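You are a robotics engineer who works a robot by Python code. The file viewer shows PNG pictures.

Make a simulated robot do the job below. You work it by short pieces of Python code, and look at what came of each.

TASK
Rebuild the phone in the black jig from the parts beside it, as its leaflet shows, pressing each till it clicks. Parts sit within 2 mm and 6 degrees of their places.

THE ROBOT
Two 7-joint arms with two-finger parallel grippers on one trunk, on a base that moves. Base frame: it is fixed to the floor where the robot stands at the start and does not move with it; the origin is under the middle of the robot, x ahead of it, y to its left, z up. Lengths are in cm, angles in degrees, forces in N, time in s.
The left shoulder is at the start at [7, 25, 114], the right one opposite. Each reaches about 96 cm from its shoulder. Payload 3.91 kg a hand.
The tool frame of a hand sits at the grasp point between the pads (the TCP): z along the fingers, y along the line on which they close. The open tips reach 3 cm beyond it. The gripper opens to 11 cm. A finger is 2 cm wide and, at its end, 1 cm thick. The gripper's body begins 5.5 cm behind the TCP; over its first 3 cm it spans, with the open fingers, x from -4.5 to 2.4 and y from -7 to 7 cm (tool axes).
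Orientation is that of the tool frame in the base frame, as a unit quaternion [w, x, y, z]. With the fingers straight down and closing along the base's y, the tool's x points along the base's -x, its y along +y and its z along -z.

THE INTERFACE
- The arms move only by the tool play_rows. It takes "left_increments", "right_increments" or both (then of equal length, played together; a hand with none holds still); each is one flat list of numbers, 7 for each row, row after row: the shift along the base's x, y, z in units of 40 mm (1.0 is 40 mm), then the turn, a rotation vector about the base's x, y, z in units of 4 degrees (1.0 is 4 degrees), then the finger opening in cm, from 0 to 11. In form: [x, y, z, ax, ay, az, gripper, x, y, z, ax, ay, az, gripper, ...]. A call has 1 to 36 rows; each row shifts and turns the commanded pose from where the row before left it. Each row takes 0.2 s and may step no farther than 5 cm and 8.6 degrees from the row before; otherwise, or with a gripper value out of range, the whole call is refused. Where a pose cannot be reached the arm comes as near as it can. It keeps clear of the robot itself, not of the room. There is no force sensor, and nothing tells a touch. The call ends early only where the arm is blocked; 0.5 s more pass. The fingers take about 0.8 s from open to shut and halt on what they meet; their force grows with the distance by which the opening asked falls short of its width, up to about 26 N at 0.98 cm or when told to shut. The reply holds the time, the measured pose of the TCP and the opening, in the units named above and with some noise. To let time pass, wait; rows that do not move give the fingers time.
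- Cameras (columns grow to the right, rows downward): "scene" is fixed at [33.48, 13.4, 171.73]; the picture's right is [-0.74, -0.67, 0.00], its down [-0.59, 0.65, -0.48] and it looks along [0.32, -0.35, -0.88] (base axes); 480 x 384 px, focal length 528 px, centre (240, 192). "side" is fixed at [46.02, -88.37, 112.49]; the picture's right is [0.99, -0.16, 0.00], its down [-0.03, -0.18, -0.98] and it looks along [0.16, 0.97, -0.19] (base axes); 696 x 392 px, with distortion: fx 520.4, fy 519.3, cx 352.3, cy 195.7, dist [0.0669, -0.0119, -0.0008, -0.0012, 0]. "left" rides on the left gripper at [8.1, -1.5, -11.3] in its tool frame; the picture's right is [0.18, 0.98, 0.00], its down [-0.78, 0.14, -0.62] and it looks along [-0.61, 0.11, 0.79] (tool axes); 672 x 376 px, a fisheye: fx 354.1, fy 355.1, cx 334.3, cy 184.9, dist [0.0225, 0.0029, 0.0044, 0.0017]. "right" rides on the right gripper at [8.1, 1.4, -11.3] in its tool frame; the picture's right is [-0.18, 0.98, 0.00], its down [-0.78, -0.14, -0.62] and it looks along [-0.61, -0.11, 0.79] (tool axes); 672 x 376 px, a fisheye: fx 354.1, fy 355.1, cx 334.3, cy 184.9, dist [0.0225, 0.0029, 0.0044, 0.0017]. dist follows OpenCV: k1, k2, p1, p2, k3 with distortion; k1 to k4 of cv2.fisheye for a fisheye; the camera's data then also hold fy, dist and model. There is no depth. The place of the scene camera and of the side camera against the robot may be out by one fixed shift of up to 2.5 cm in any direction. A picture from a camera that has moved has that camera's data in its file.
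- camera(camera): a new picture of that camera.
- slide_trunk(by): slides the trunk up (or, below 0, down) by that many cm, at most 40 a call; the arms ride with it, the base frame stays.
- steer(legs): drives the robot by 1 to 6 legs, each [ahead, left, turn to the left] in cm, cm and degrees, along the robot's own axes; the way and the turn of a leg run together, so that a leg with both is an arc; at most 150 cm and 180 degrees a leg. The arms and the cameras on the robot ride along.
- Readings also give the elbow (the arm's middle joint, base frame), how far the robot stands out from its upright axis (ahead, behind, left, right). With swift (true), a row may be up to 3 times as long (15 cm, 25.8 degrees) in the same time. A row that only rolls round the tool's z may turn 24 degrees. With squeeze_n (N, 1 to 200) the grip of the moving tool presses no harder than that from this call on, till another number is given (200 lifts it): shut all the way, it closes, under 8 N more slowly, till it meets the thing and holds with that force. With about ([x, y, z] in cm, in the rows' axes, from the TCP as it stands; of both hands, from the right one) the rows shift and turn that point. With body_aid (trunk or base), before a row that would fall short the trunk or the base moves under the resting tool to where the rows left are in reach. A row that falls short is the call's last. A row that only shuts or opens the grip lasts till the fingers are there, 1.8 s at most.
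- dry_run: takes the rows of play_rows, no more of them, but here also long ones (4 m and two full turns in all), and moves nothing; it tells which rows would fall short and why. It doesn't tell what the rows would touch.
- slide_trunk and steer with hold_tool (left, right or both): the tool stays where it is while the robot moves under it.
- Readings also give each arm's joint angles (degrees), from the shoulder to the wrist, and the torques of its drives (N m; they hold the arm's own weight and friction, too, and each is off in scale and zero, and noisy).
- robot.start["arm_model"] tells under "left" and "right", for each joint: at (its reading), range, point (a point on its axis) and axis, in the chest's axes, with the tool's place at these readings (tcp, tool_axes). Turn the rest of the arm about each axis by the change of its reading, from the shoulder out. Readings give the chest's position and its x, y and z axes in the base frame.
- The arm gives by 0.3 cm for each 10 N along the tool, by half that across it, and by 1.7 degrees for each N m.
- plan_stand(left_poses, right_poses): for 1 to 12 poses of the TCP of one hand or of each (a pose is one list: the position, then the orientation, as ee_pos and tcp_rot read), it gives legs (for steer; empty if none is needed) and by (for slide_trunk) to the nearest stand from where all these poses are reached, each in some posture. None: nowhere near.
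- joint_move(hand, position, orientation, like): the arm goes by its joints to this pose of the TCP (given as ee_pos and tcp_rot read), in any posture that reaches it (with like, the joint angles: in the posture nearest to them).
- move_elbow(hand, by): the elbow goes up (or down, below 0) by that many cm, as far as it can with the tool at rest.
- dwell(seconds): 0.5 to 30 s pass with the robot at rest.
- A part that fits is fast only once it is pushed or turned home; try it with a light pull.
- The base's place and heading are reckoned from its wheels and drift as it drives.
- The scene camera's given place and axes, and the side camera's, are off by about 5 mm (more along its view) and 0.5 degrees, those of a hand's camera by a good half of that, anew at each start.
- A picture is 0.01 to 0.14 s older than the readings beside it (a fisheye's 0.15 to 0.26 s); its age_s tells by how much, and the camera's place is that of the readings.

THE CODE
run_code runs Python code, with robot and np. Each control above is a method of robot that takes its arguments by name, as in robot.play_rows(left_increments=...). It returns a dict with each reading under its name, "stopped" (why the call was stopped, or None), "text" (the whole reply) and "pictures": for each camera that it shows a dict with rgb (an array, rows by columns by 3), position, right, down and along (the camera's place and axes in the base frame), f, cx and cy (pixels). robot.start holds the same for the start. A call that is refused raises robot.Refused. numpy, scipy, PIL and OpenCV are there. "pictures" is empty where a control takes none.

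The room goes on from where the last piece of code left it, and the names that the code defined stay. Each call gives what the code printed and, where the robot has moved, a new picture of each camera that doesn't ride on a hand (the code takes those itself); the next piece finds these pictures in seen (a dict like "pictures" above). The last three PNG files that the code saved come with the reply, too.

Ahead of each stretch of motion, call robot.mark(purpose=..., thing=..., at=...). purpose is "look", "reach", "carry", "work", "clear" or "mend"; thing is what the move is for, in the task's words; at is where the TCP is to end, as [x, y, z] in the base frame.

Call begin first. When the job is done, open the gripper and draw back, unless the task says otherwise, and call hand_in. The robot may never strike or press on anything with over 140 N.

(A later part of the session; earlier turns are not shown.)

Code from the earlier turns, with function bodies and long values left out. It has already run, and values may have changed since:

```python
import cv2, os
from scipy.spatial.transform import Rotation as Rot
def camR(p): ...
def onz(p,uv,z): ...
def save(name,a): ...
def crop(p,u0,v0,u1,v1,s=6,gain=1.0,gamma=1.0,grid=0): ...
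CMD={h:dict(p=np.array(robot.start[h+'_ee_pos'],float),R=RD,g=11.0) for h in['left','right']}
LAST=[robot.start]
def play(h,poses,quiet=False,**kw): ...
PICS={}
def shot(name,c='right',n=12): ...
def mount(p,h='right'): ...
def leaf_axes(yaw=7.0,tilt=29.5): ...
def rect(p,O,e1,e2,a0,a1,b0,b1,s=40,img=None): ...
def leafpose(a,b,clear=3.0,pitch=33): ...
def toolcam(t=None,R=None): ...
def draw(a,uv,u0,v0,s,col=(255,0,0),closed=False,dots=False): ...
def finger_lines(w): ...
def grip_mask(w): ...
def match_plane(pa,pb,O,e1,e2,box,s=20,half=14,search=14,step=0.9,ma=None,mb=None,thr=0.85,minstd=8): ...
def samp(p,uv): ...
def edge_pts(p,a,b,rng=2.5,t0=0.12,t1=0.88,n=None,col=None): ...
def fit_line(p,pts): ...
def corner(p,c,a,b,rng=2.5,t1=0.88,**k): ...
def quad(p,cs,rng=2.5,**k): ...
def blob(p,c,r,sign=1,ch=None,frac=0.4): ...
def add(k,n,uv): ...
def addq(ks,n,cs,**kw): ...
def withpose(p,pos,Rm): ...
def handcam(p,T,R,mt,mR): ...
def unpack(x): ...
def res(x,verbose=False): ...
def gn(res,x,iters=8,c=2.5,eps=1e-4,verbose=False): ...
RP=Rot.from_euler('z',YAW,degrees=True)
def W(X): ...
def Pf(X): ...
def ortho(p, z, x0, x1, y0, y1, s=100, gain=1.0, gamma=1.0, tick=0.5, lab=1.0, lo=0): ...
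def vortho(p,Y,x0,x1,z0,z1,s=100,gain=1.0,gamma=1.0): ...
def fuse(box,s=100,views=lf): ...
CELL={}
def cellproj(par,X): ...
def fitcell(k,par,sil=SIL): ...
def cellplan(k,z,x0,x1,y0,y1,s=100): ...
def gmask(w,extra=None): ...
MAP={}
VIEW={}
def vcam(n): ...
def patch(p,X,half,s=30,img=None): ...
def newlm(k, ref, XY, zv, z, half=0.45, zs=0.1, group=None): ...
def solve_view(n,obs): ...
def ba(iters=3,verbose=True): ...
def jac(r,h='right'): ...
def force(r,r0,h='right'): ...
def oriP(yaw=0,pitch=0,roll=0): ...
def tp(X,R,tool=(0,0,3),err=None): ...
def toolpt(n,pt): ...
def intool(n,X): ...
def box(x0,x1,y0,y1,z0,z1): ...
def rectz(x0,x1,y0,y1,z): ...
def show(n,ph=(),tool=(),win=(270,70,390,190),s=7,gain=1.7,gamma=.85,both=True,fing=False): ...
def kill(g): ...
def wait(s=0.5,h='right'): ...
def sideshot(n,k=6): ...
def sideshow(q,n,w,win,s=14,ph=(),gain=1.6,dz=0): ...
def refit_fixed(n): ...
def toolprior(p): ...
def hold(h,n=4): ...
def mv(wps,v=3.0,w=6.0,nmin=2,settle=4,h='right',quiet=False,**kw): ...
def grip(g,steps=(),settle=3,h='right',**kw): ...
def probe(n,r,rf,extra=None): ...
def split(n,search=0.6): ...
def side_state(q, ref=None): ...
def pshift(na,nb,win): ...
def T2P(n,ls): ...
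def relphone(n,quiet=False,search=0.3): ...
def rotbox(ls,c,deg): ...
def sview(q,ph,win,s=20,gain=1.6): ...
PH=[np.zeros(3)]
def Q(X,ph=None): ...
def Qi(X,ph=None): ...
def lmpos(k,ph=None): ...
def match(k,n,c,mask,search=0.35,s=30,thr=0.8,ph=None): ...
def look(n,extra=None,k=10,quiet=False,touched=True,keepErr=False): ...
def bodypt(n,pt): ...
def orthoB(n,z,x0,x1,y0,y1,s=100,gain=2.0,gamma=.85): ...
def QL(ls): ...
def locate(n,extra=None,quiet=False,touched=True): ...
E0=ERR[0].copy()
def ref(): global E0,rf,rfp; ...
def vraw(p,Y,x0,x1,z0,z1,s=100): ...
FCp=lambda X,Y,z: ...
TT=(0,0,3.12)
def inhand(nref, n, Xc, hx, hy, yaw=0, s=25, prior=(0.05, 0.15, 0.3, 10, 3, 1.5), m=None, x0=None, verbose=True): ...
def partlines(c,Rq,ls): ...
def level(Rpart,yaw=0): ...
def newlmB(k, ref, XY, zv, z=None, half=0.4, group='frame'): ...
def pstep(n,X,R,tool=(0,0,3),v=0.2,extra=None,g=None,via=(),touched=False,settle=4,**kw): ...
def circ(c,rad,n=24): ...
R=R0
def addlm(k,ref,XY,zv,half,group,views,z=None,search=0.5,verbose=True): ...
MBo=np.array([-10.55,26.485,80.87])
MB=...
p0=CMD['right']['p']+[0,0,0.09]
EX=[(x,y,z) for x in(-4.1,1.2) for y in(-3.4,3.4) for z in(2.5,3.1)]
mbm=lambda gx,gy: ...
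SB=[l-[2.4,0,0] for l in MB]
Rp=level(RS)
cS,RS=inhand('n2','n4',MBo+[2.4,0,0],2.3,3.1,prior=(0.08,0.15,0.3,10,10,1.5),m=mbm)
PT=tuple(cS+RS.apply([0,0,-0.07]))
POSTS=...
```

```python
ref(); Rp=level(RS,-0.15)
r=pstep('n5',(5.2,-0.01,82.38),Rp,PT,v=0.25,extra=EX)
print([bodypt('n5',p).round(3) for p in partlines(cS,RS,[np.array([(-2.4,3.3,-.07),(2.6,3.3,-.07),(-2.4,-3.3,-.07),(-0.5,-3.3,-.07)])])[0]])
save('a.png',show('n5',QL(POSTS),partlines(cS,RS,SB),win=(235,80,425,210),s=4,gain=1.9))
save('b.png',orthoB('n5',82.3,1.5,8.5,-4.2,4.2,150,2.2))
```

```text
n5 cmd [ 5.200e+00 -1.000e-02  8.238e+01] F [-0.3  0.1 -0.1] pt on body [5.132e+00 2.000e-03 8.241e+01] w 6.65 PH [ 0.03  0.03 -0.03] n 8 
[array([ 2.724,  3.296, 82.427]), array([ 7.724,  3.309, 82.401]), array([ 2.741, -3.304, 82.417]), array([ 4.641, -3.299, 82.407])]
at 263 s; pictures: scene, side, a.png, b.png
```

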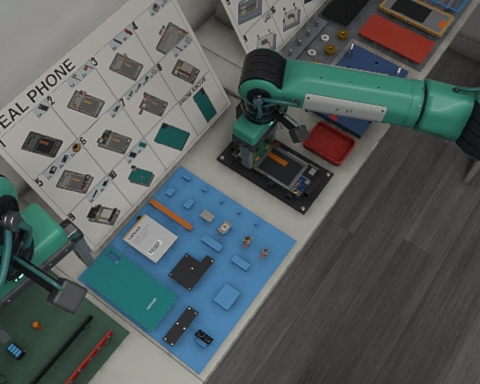

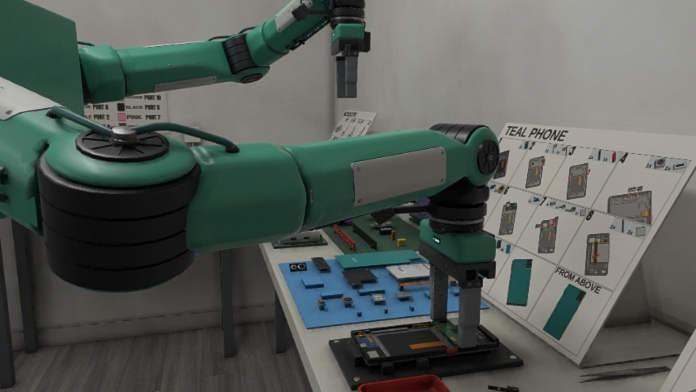

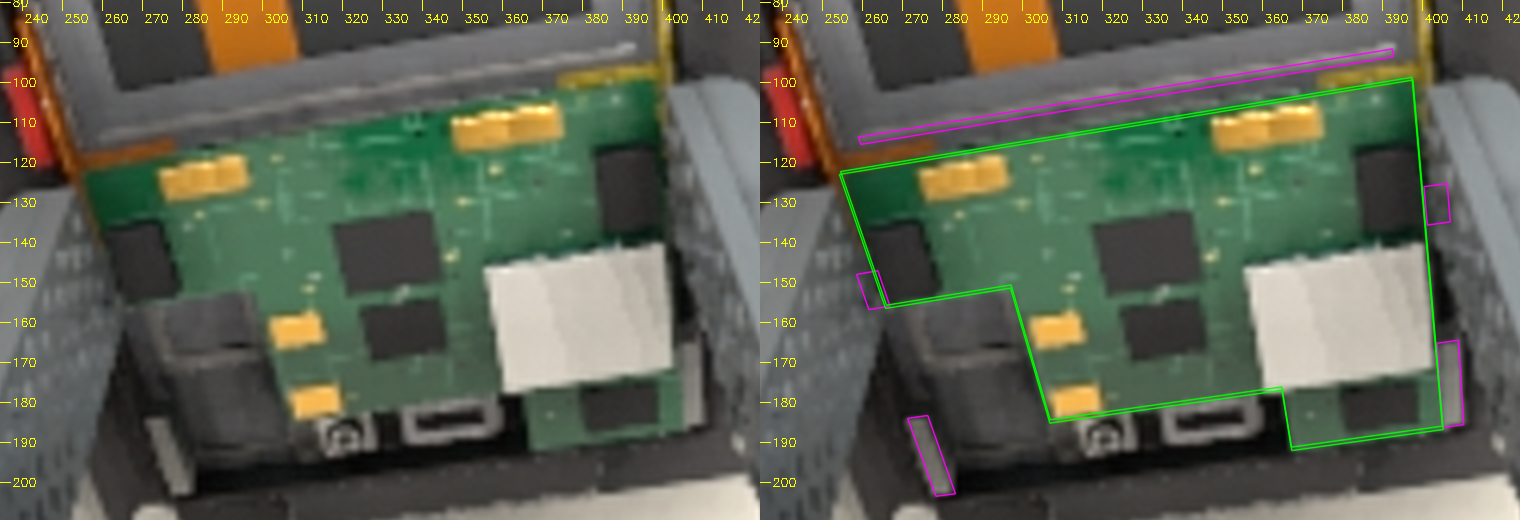

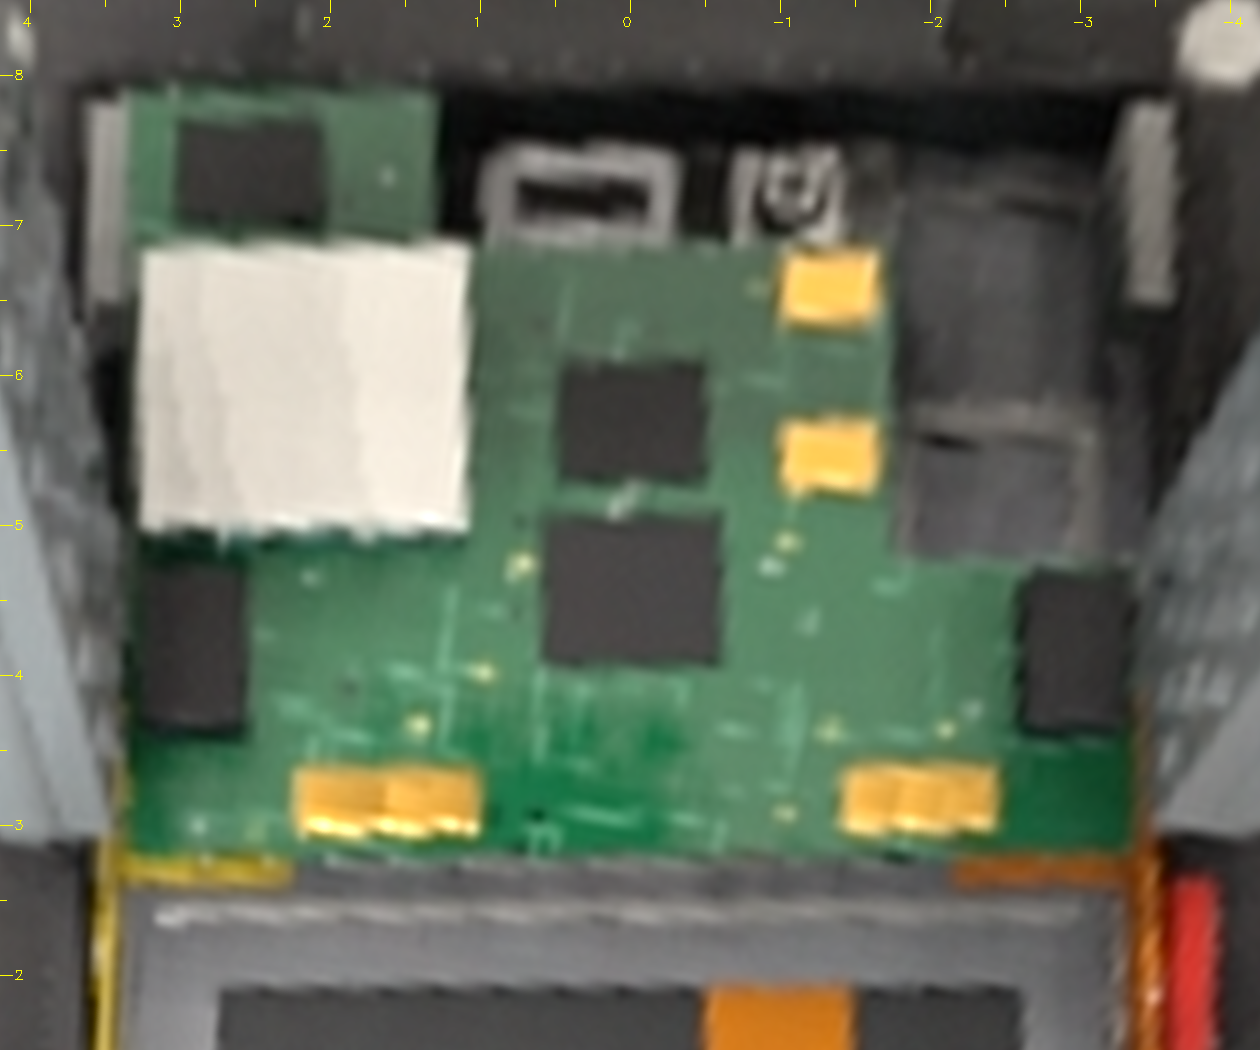

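```python
r=pstep('n6',(5.29,-0.04,82.33),Rp,PT,v=0.2,extra=EX,settle=3)
print([bodypt('n6',p).round(3).tolist() for p in partlines(cS,RS,[np.array([(-2.4,3.3,-.07),(2.6,3.3,-.07),(-2.4,-3.3,-.07),(-0.5,-3.3,-.07)])])[0]])
save('b.png',orthoB('n6',82.3,1.5,8.5,-4.2,4.2,150,2.2))
```

```text
n6 cmd [ 5.290e+00 -4.000e-02  8.233e+01] F [ 0.1  0.3 -0.2] pt on body [ 5.2710e+00 -2.2000e-02  8.2368e+01] w 6.65 PH [ 0.03  0.03 -0.04] n 7 
[[2.859, 3.27, 82.383], [7.859, 3.287, 82.359], [2.883, -3.33, 82.375], [4.783, -3.324, 82.366]]
at 264 s; pictures: scene, side, b.png
```

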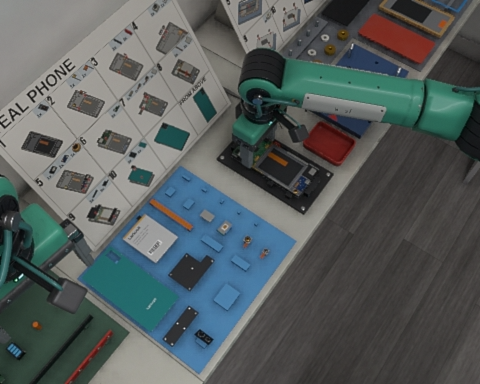

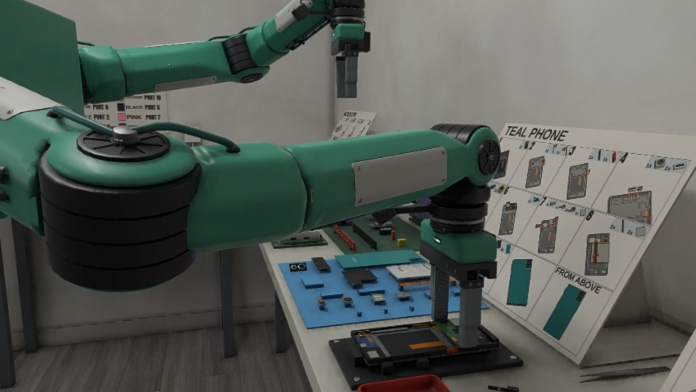

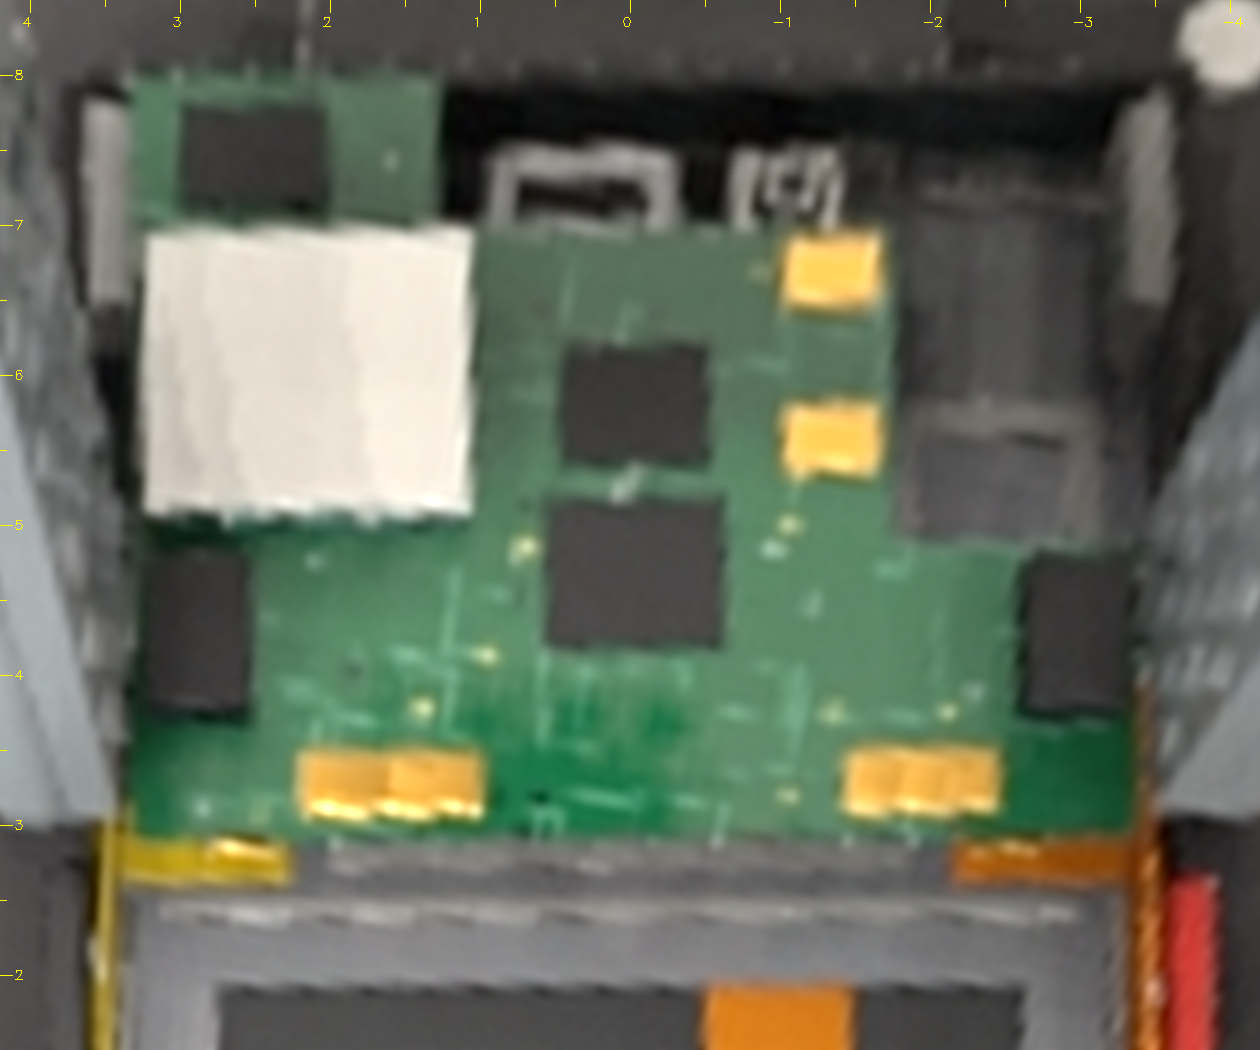

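```python
p0=CMD['right']['p']+RP.apply([-0.075,0.0,-0.02])
r=play('right',[(p0,Rp,0)]*4+[(p0,Rp,7.2)]*3+[(p0+[0,0,0.3],Rp,7.2)]*5)
look('n7',extra=EX)
save('b.png',orthoB('n7',82.0,1.5,8.5,-4.2,4.2,150,2.2))
q=sideshot('side_n7',10); save('a.png',np.vstack([vortho(PICS[n],0,0,10,80.5,84.5,130,2.2,.8) for n in('side_s8','side_n7')]))
```

```text
right t 266.3 pos [ 69.49 -31.36  85.86] err [-0.1   0.1   0.52] rot err [ 0.16  0.35 -0.12] w 7.2 stopped None
n7 fixed 1 phone 6 rms 0.21 bad [] sd [0.038 0.048 0.036] err [-0.087  0.035  0.316] rot [ 0.12  0.31 -0.16] PH [ 0.01  0.02 -0.12]
at 266 s; pictures: scene, side, b.png, a.png
```

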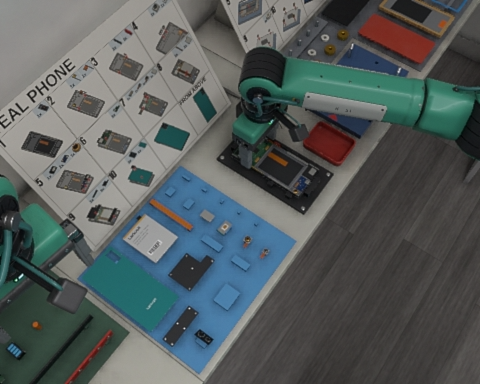

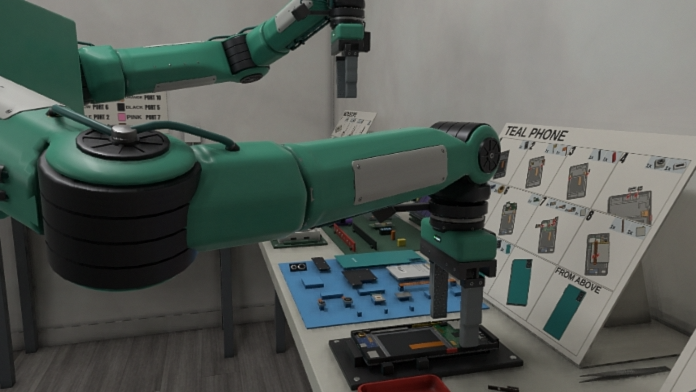

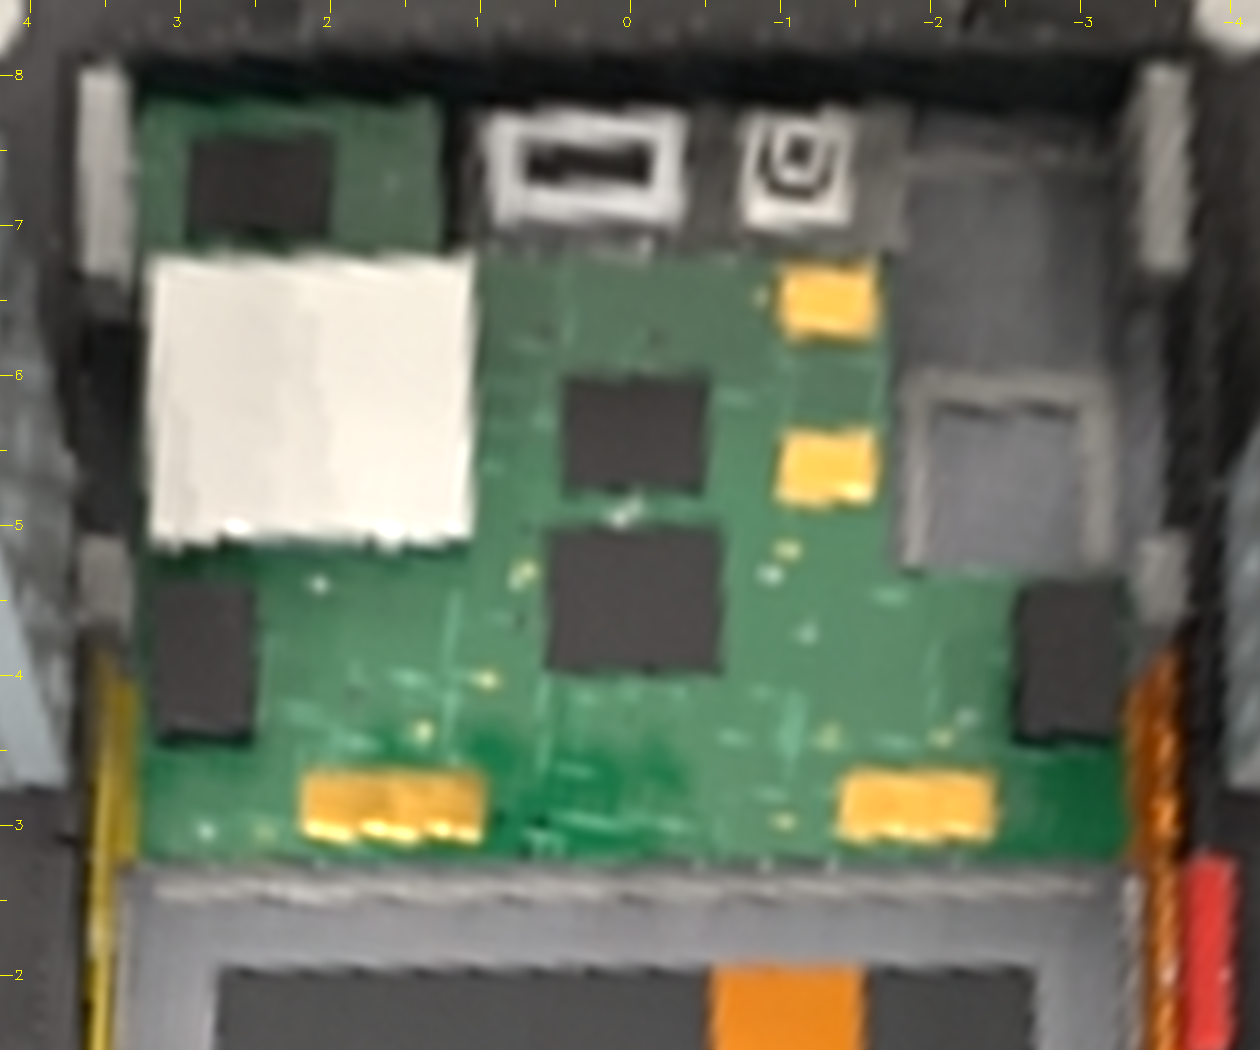

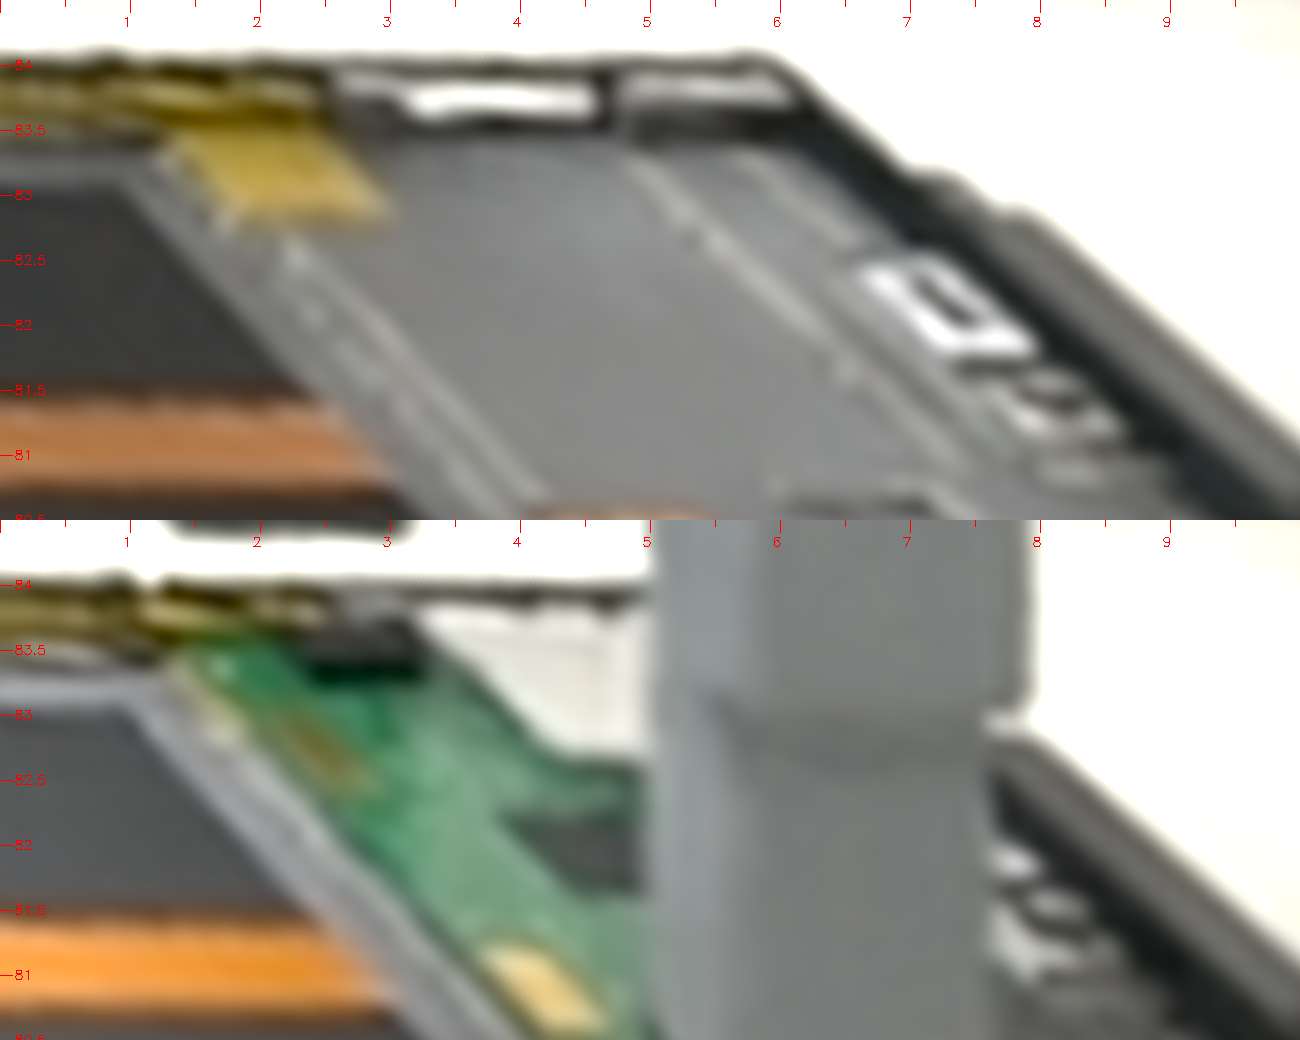

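```python
for k in('rA','rB','rC','rD','rE','rF'): MAP[k]['alive']=False
c=vcam('n4'); vs=['n5','n7','f4','f10','e13','e19','r15','r12','ph2','s8','o11','f7']
for k,uv,z,h in[('scrap',(190,165),79.85,0.9),('stE',(551,79),80.6,0.6),('stR',(542,143),80.6,0.7),('stB',(593,143),80.6,1.2),('stS',(579,196),80.6,1.2)]:
    X=Pf(onz(c,np.array(uv,float),z)); addlm(k,'n4',X[:2],z,h,'fix',[v for v in vs if k in('scrap','stE','stR') or v in('n5','n7')])
ref(); R=oriP(PH[0][2],0)
robot.mark(purpose='work',thing='main board',at=list(tp(Q((5.1,-0.2,81.9)),R,TT)))
r=mv([(tp(Q((5.1,-0.2,82.6)),R,TT),R,0.0,0.25)],settle=2,quiet=True,squeeze_n=200)
print(r['right_width'])
```

```text
scrap [ 6.42 -9.52 79.88] 8 ang 25 max e 0.7
stE [ 3.69 12.45 80.51] 10 ang 16 max e 0.3
stR [ 7.92 12.48 80.53] 10 ang 23 max e 0.3
stB [ 8.34 16.56 80.6 ] 3 ang 1 max e 0.2
stS [12.91 16.72 80.6 ] 1 ang 0 max e None
0.01
at 268 s; pictures: scene, side
```

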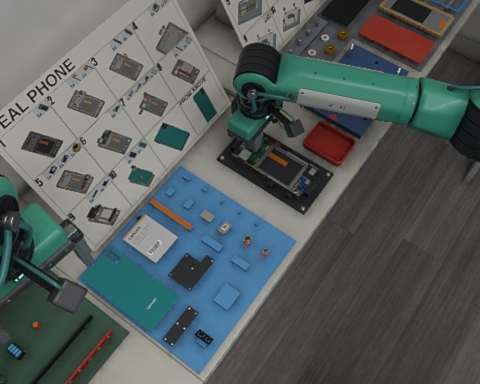

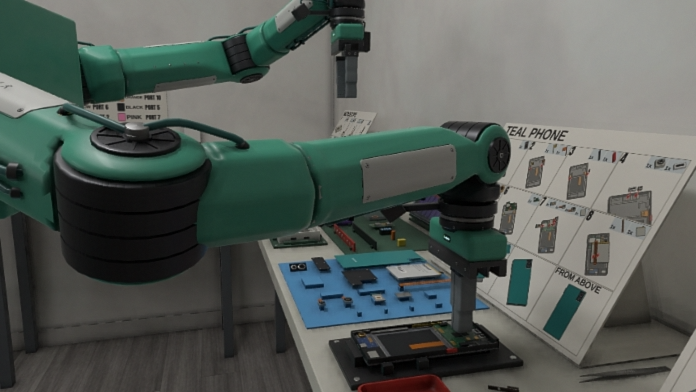

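```python
rf=LAST[0]
r=pstep('n8',(5.1,-0.2,81.25),R,TT,v=0.25)
q=sideshot('side_n8',10); print(side_state(q))
save('b.png',np.hstack([orthoB(n,81.85,1.8,8.3,-4,4,100,2.0) for n in('n7','n8')]))
```

```text
n8 cmd [ 5.1  -0.2  81.25] F [-1.7 -0.4  8.1] pt on body [ 5.123 -0.159 81.771] w 0.01 PH [ 0.02  0.02 -0.12] n 11 
{'Lnear': 0.018, 'Lmid': 0.011, 'Lfar': 0.011, 'Rnear': 0.106, 'Rfar': -0.021, 'matedge': -0.0}
at 271 s; pictures: scene, side, b.png
```

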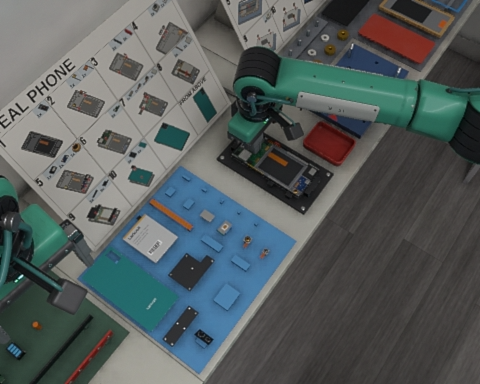

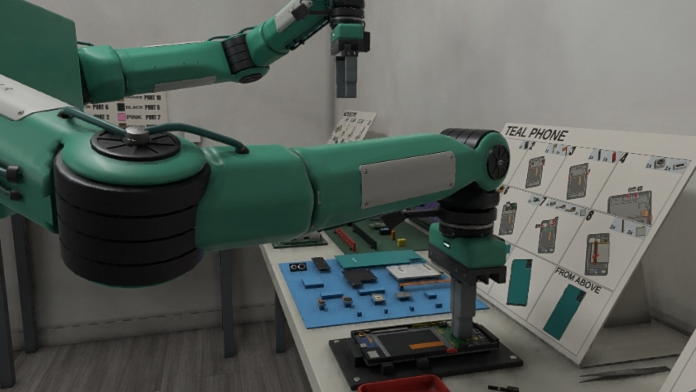

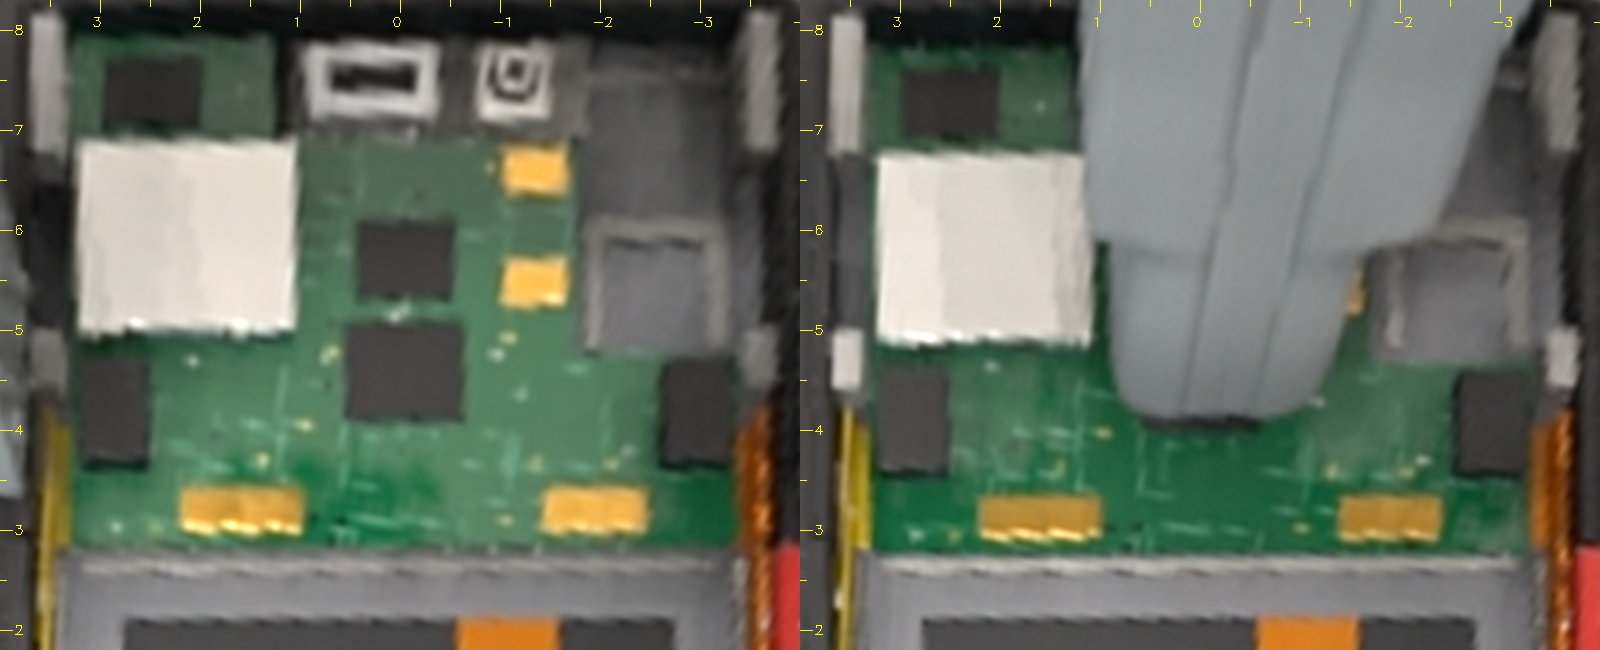

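```python
r=mv([(tp(Q((5.1,-0.2,81.05)),R,TT,err=E0),R)],v=0.2,settle=1,quiet=True)
R0=oriP(0,0)
robot.mark(purpose='clear',thing='main board',at=list(tp((3.0,7.5,83.6),R0)))
r=mv([(tp(Q((5.1,-0.2,82.7)),R,TT,err=E0),R,None,0.7),(tp((3.0,7.5,83.6),R0),R0,2.0,3.0)])
look('n9'); q=sideshot('side_n9',10)
save('b.png',np.hstack([orthoB(n,81.8,1.8,8.3,-4,4.5,100,2.0) for n in('n8','n9')]))
save('a.png',CELL[7][1])
save('c.png',np.hstack([ortho(vcam(n),80.9,-1.6,1.4,14.8,18.8,130,1.5,.9) for n in('f1','s4','m2')]))
```

```text
right t 274.3 pos [ 67.64 -23.89  86.71] err [-0.18  0.2   0.43] rot err [-0.23 -0.01 -0.24] w 1.99 stopped None
n9 fixed 13 phone 9 rms 0.23 bad [] sd [0.014 0.017 0.016] err [-0.075  0.053  0.407] rot [-0.17  0.03 -0.18] PH [ 0.04  0.05 -0.21]
at 274 s; pictures: scene, side, b.png, a.png, c.png
```

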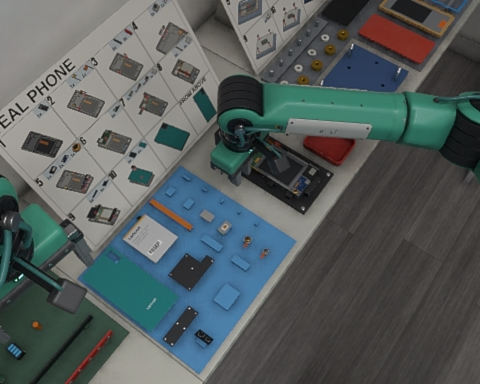

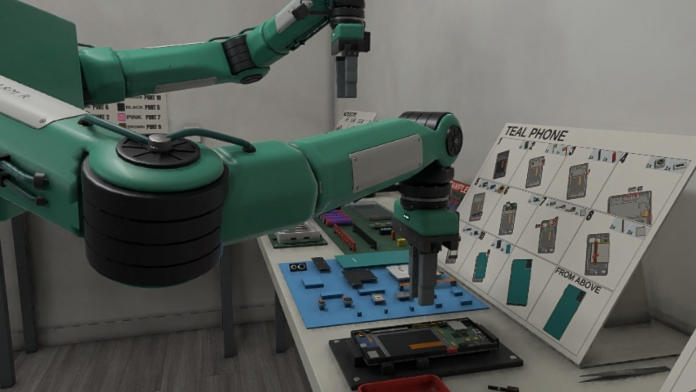

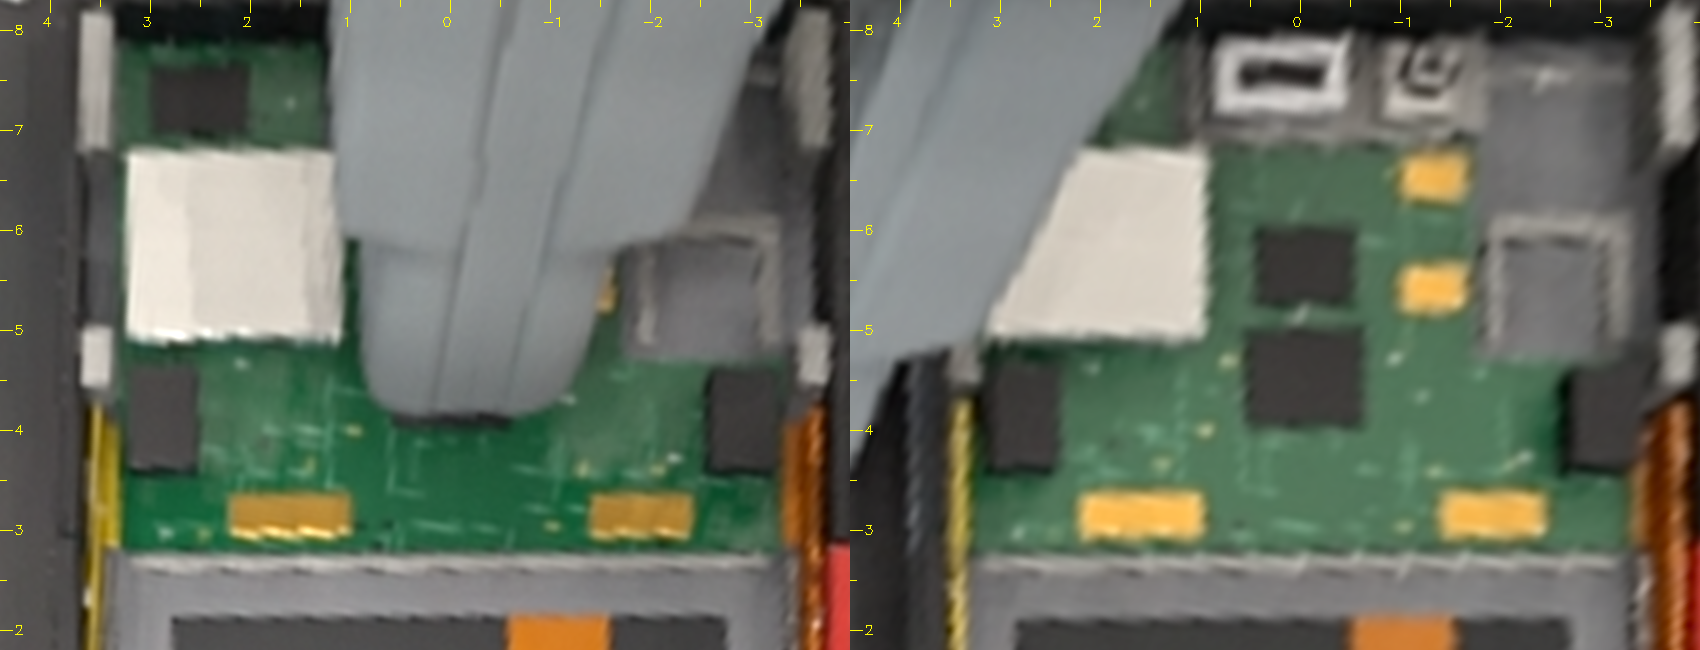

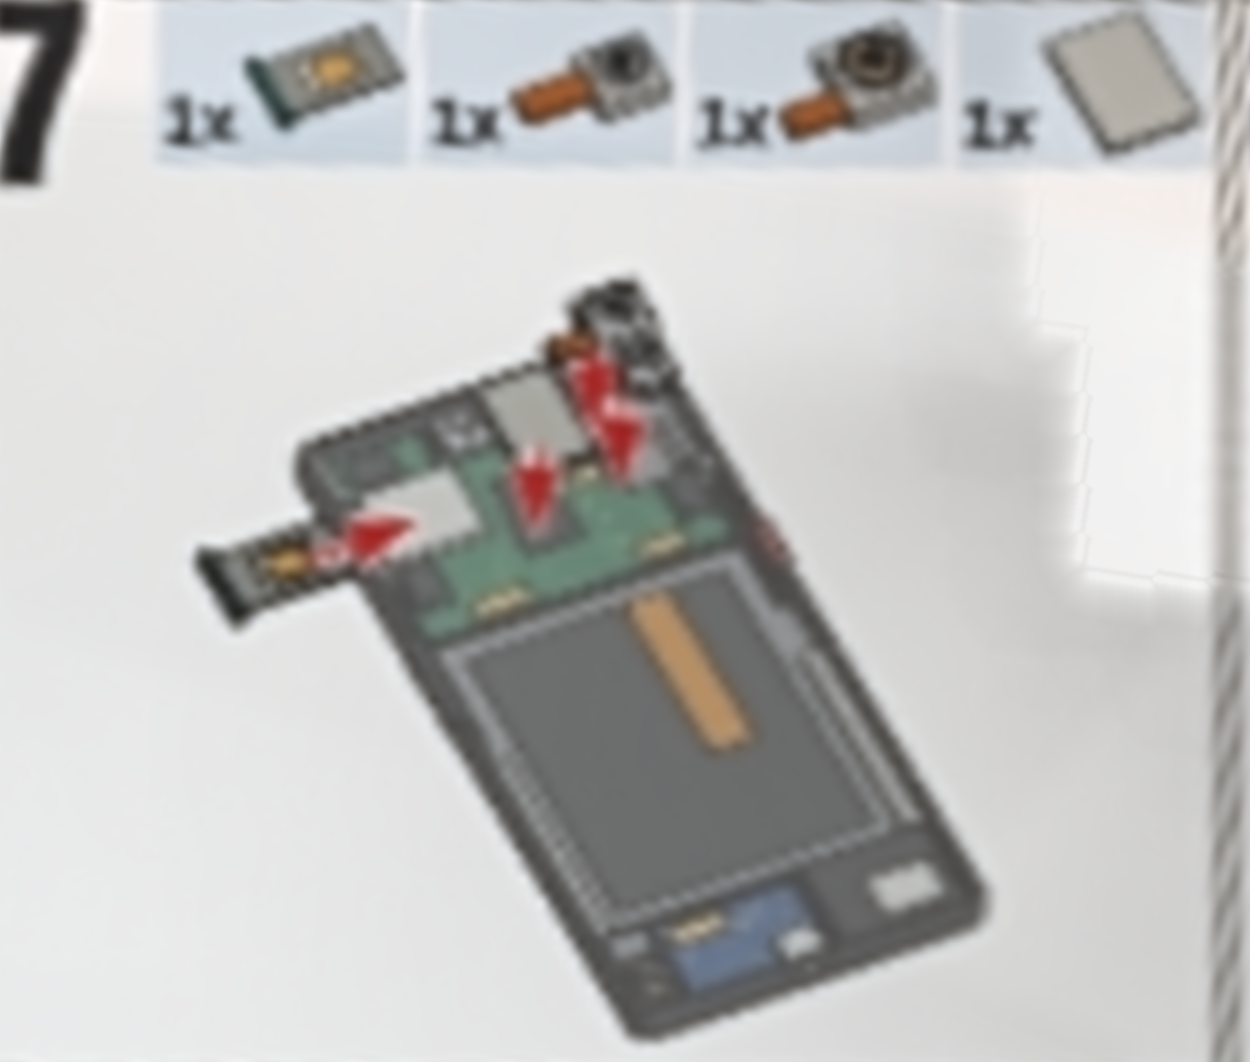

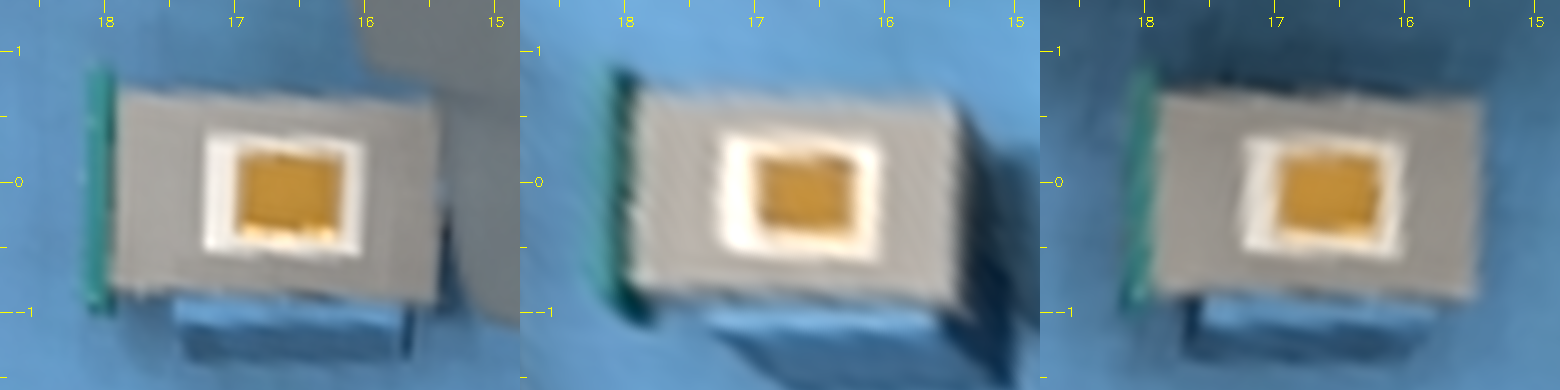

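```python
def bcam(n):
    c=vcam(n); ph=VIEW[n].get('ph',np.zeros(3)); Rz=Rot.from_euler('z',-ph[2],degrees=True)
    return withpose(c,W(Qi(Pf(c['position']),ph)),camR(c)@Rz.as_matrix().T)
ims=[]
for n in['m1','b1','b2','r1','e1','s1','n2']:
    a=vortho(bcam(n),3.78,3.8,8.3,81.2,82.5,170,3.0,.75); cv2.putText(a,n,(700,30),0,.7,(255,255,0),2); ims.append(a)
ims.append(vortho(PICS['side_s8'],3.7,3.8,8.3,81.2,82.5,170,1.6,.9))
save('a.png',np.hstack([np.vstack(ims[:4]),np.vstack(ims[4:])]))
save('b.png',np.vstack([vortho(PICS[n],16.7,-2,2,80,82,200,1.8,.9) for n in('side_n9',)]+[vortho(vcam(n),18.1,-2,2,80,81.5,200,1.8,.9) for n in('y1','m2')]))
```

```text
at 274 s; pictures: a.png, b.png
```

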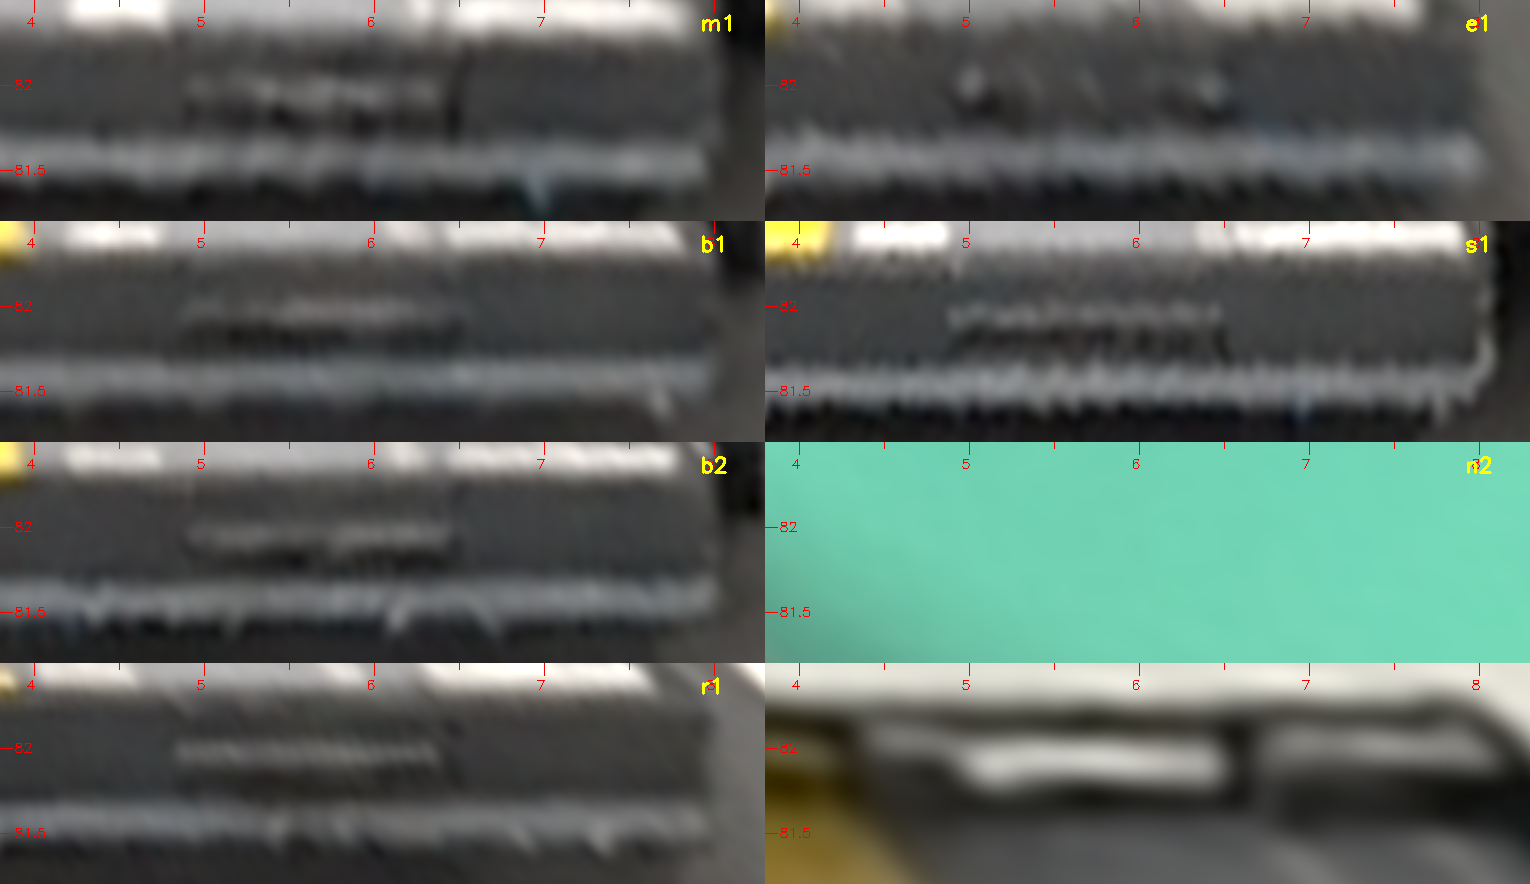

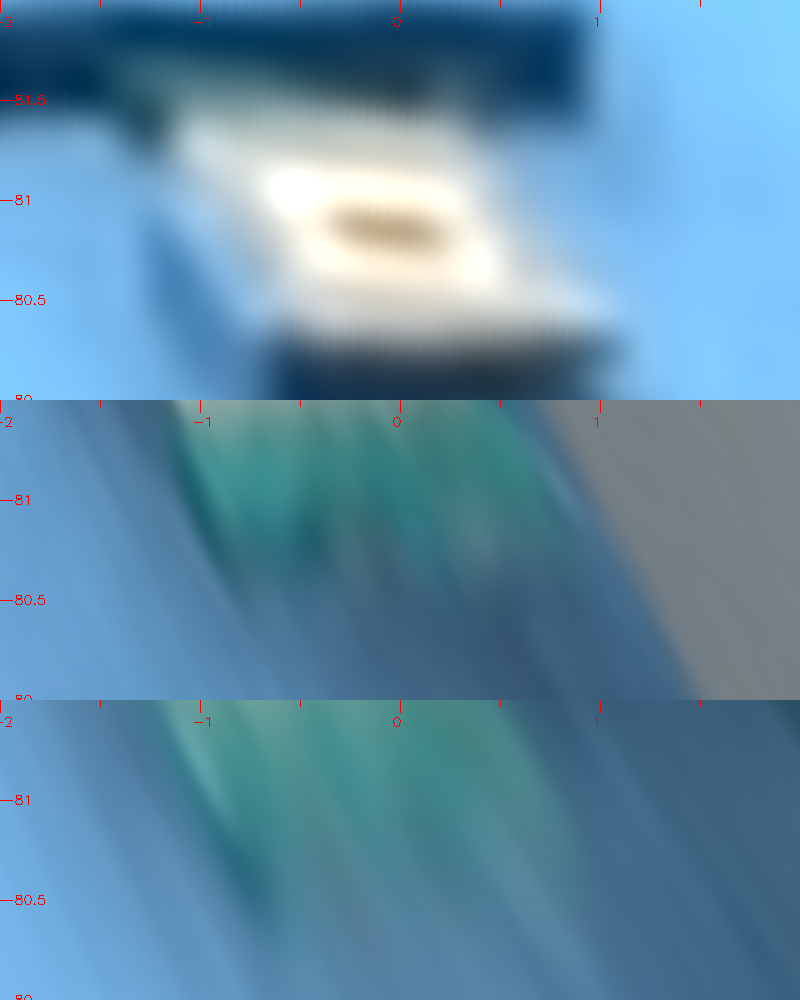

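```python
R=oriP(-91.5,0)
robot.mark(purpose='reach',thing='SIM tray',at=list(tp((-0.08,18.55,80.7),R,TT)))
r=mv([(tp((-0.08,18.55,82.1),R),R,2.7)],v=3.0,w=8)
print(r['right_joint angles'])
look('t1',touched=False)
save('a.png',ortho(vcam('t1'),80.9,-1.6,1.4,14.8,18.8,260,1.5,.9,tick=0.1,lab=0.5))
save('b.png',crop(PICS['t1'],0,0,672,376,2,1.3,.9,grid=50))
save('c.png',vortho(vcam('t1'),18.1,-1.5,1.5,80,81.6,300,1.8,.9))
```

```text
right t 278.0 pos [ 63.34 -13.42  85.29] err [-0.22  0.04  0.6 ] rot err [-0.25  0.07  0.24] w 2.62 stopped None
[62.4, 26.8, -63.2, 88.7, -115.6, 101.8, -41.5]
t1 fixed 6 phone 0 rms 0.49 bad [] sd [0.012 0.019 0.037] err [-0.146  0.141  0.452] rot [-0.24  0.12  0.15] PH [ 0.04  0.05 -0.21]
at 278 s; pictures: scene, side, a.png, b.png, c.png
```

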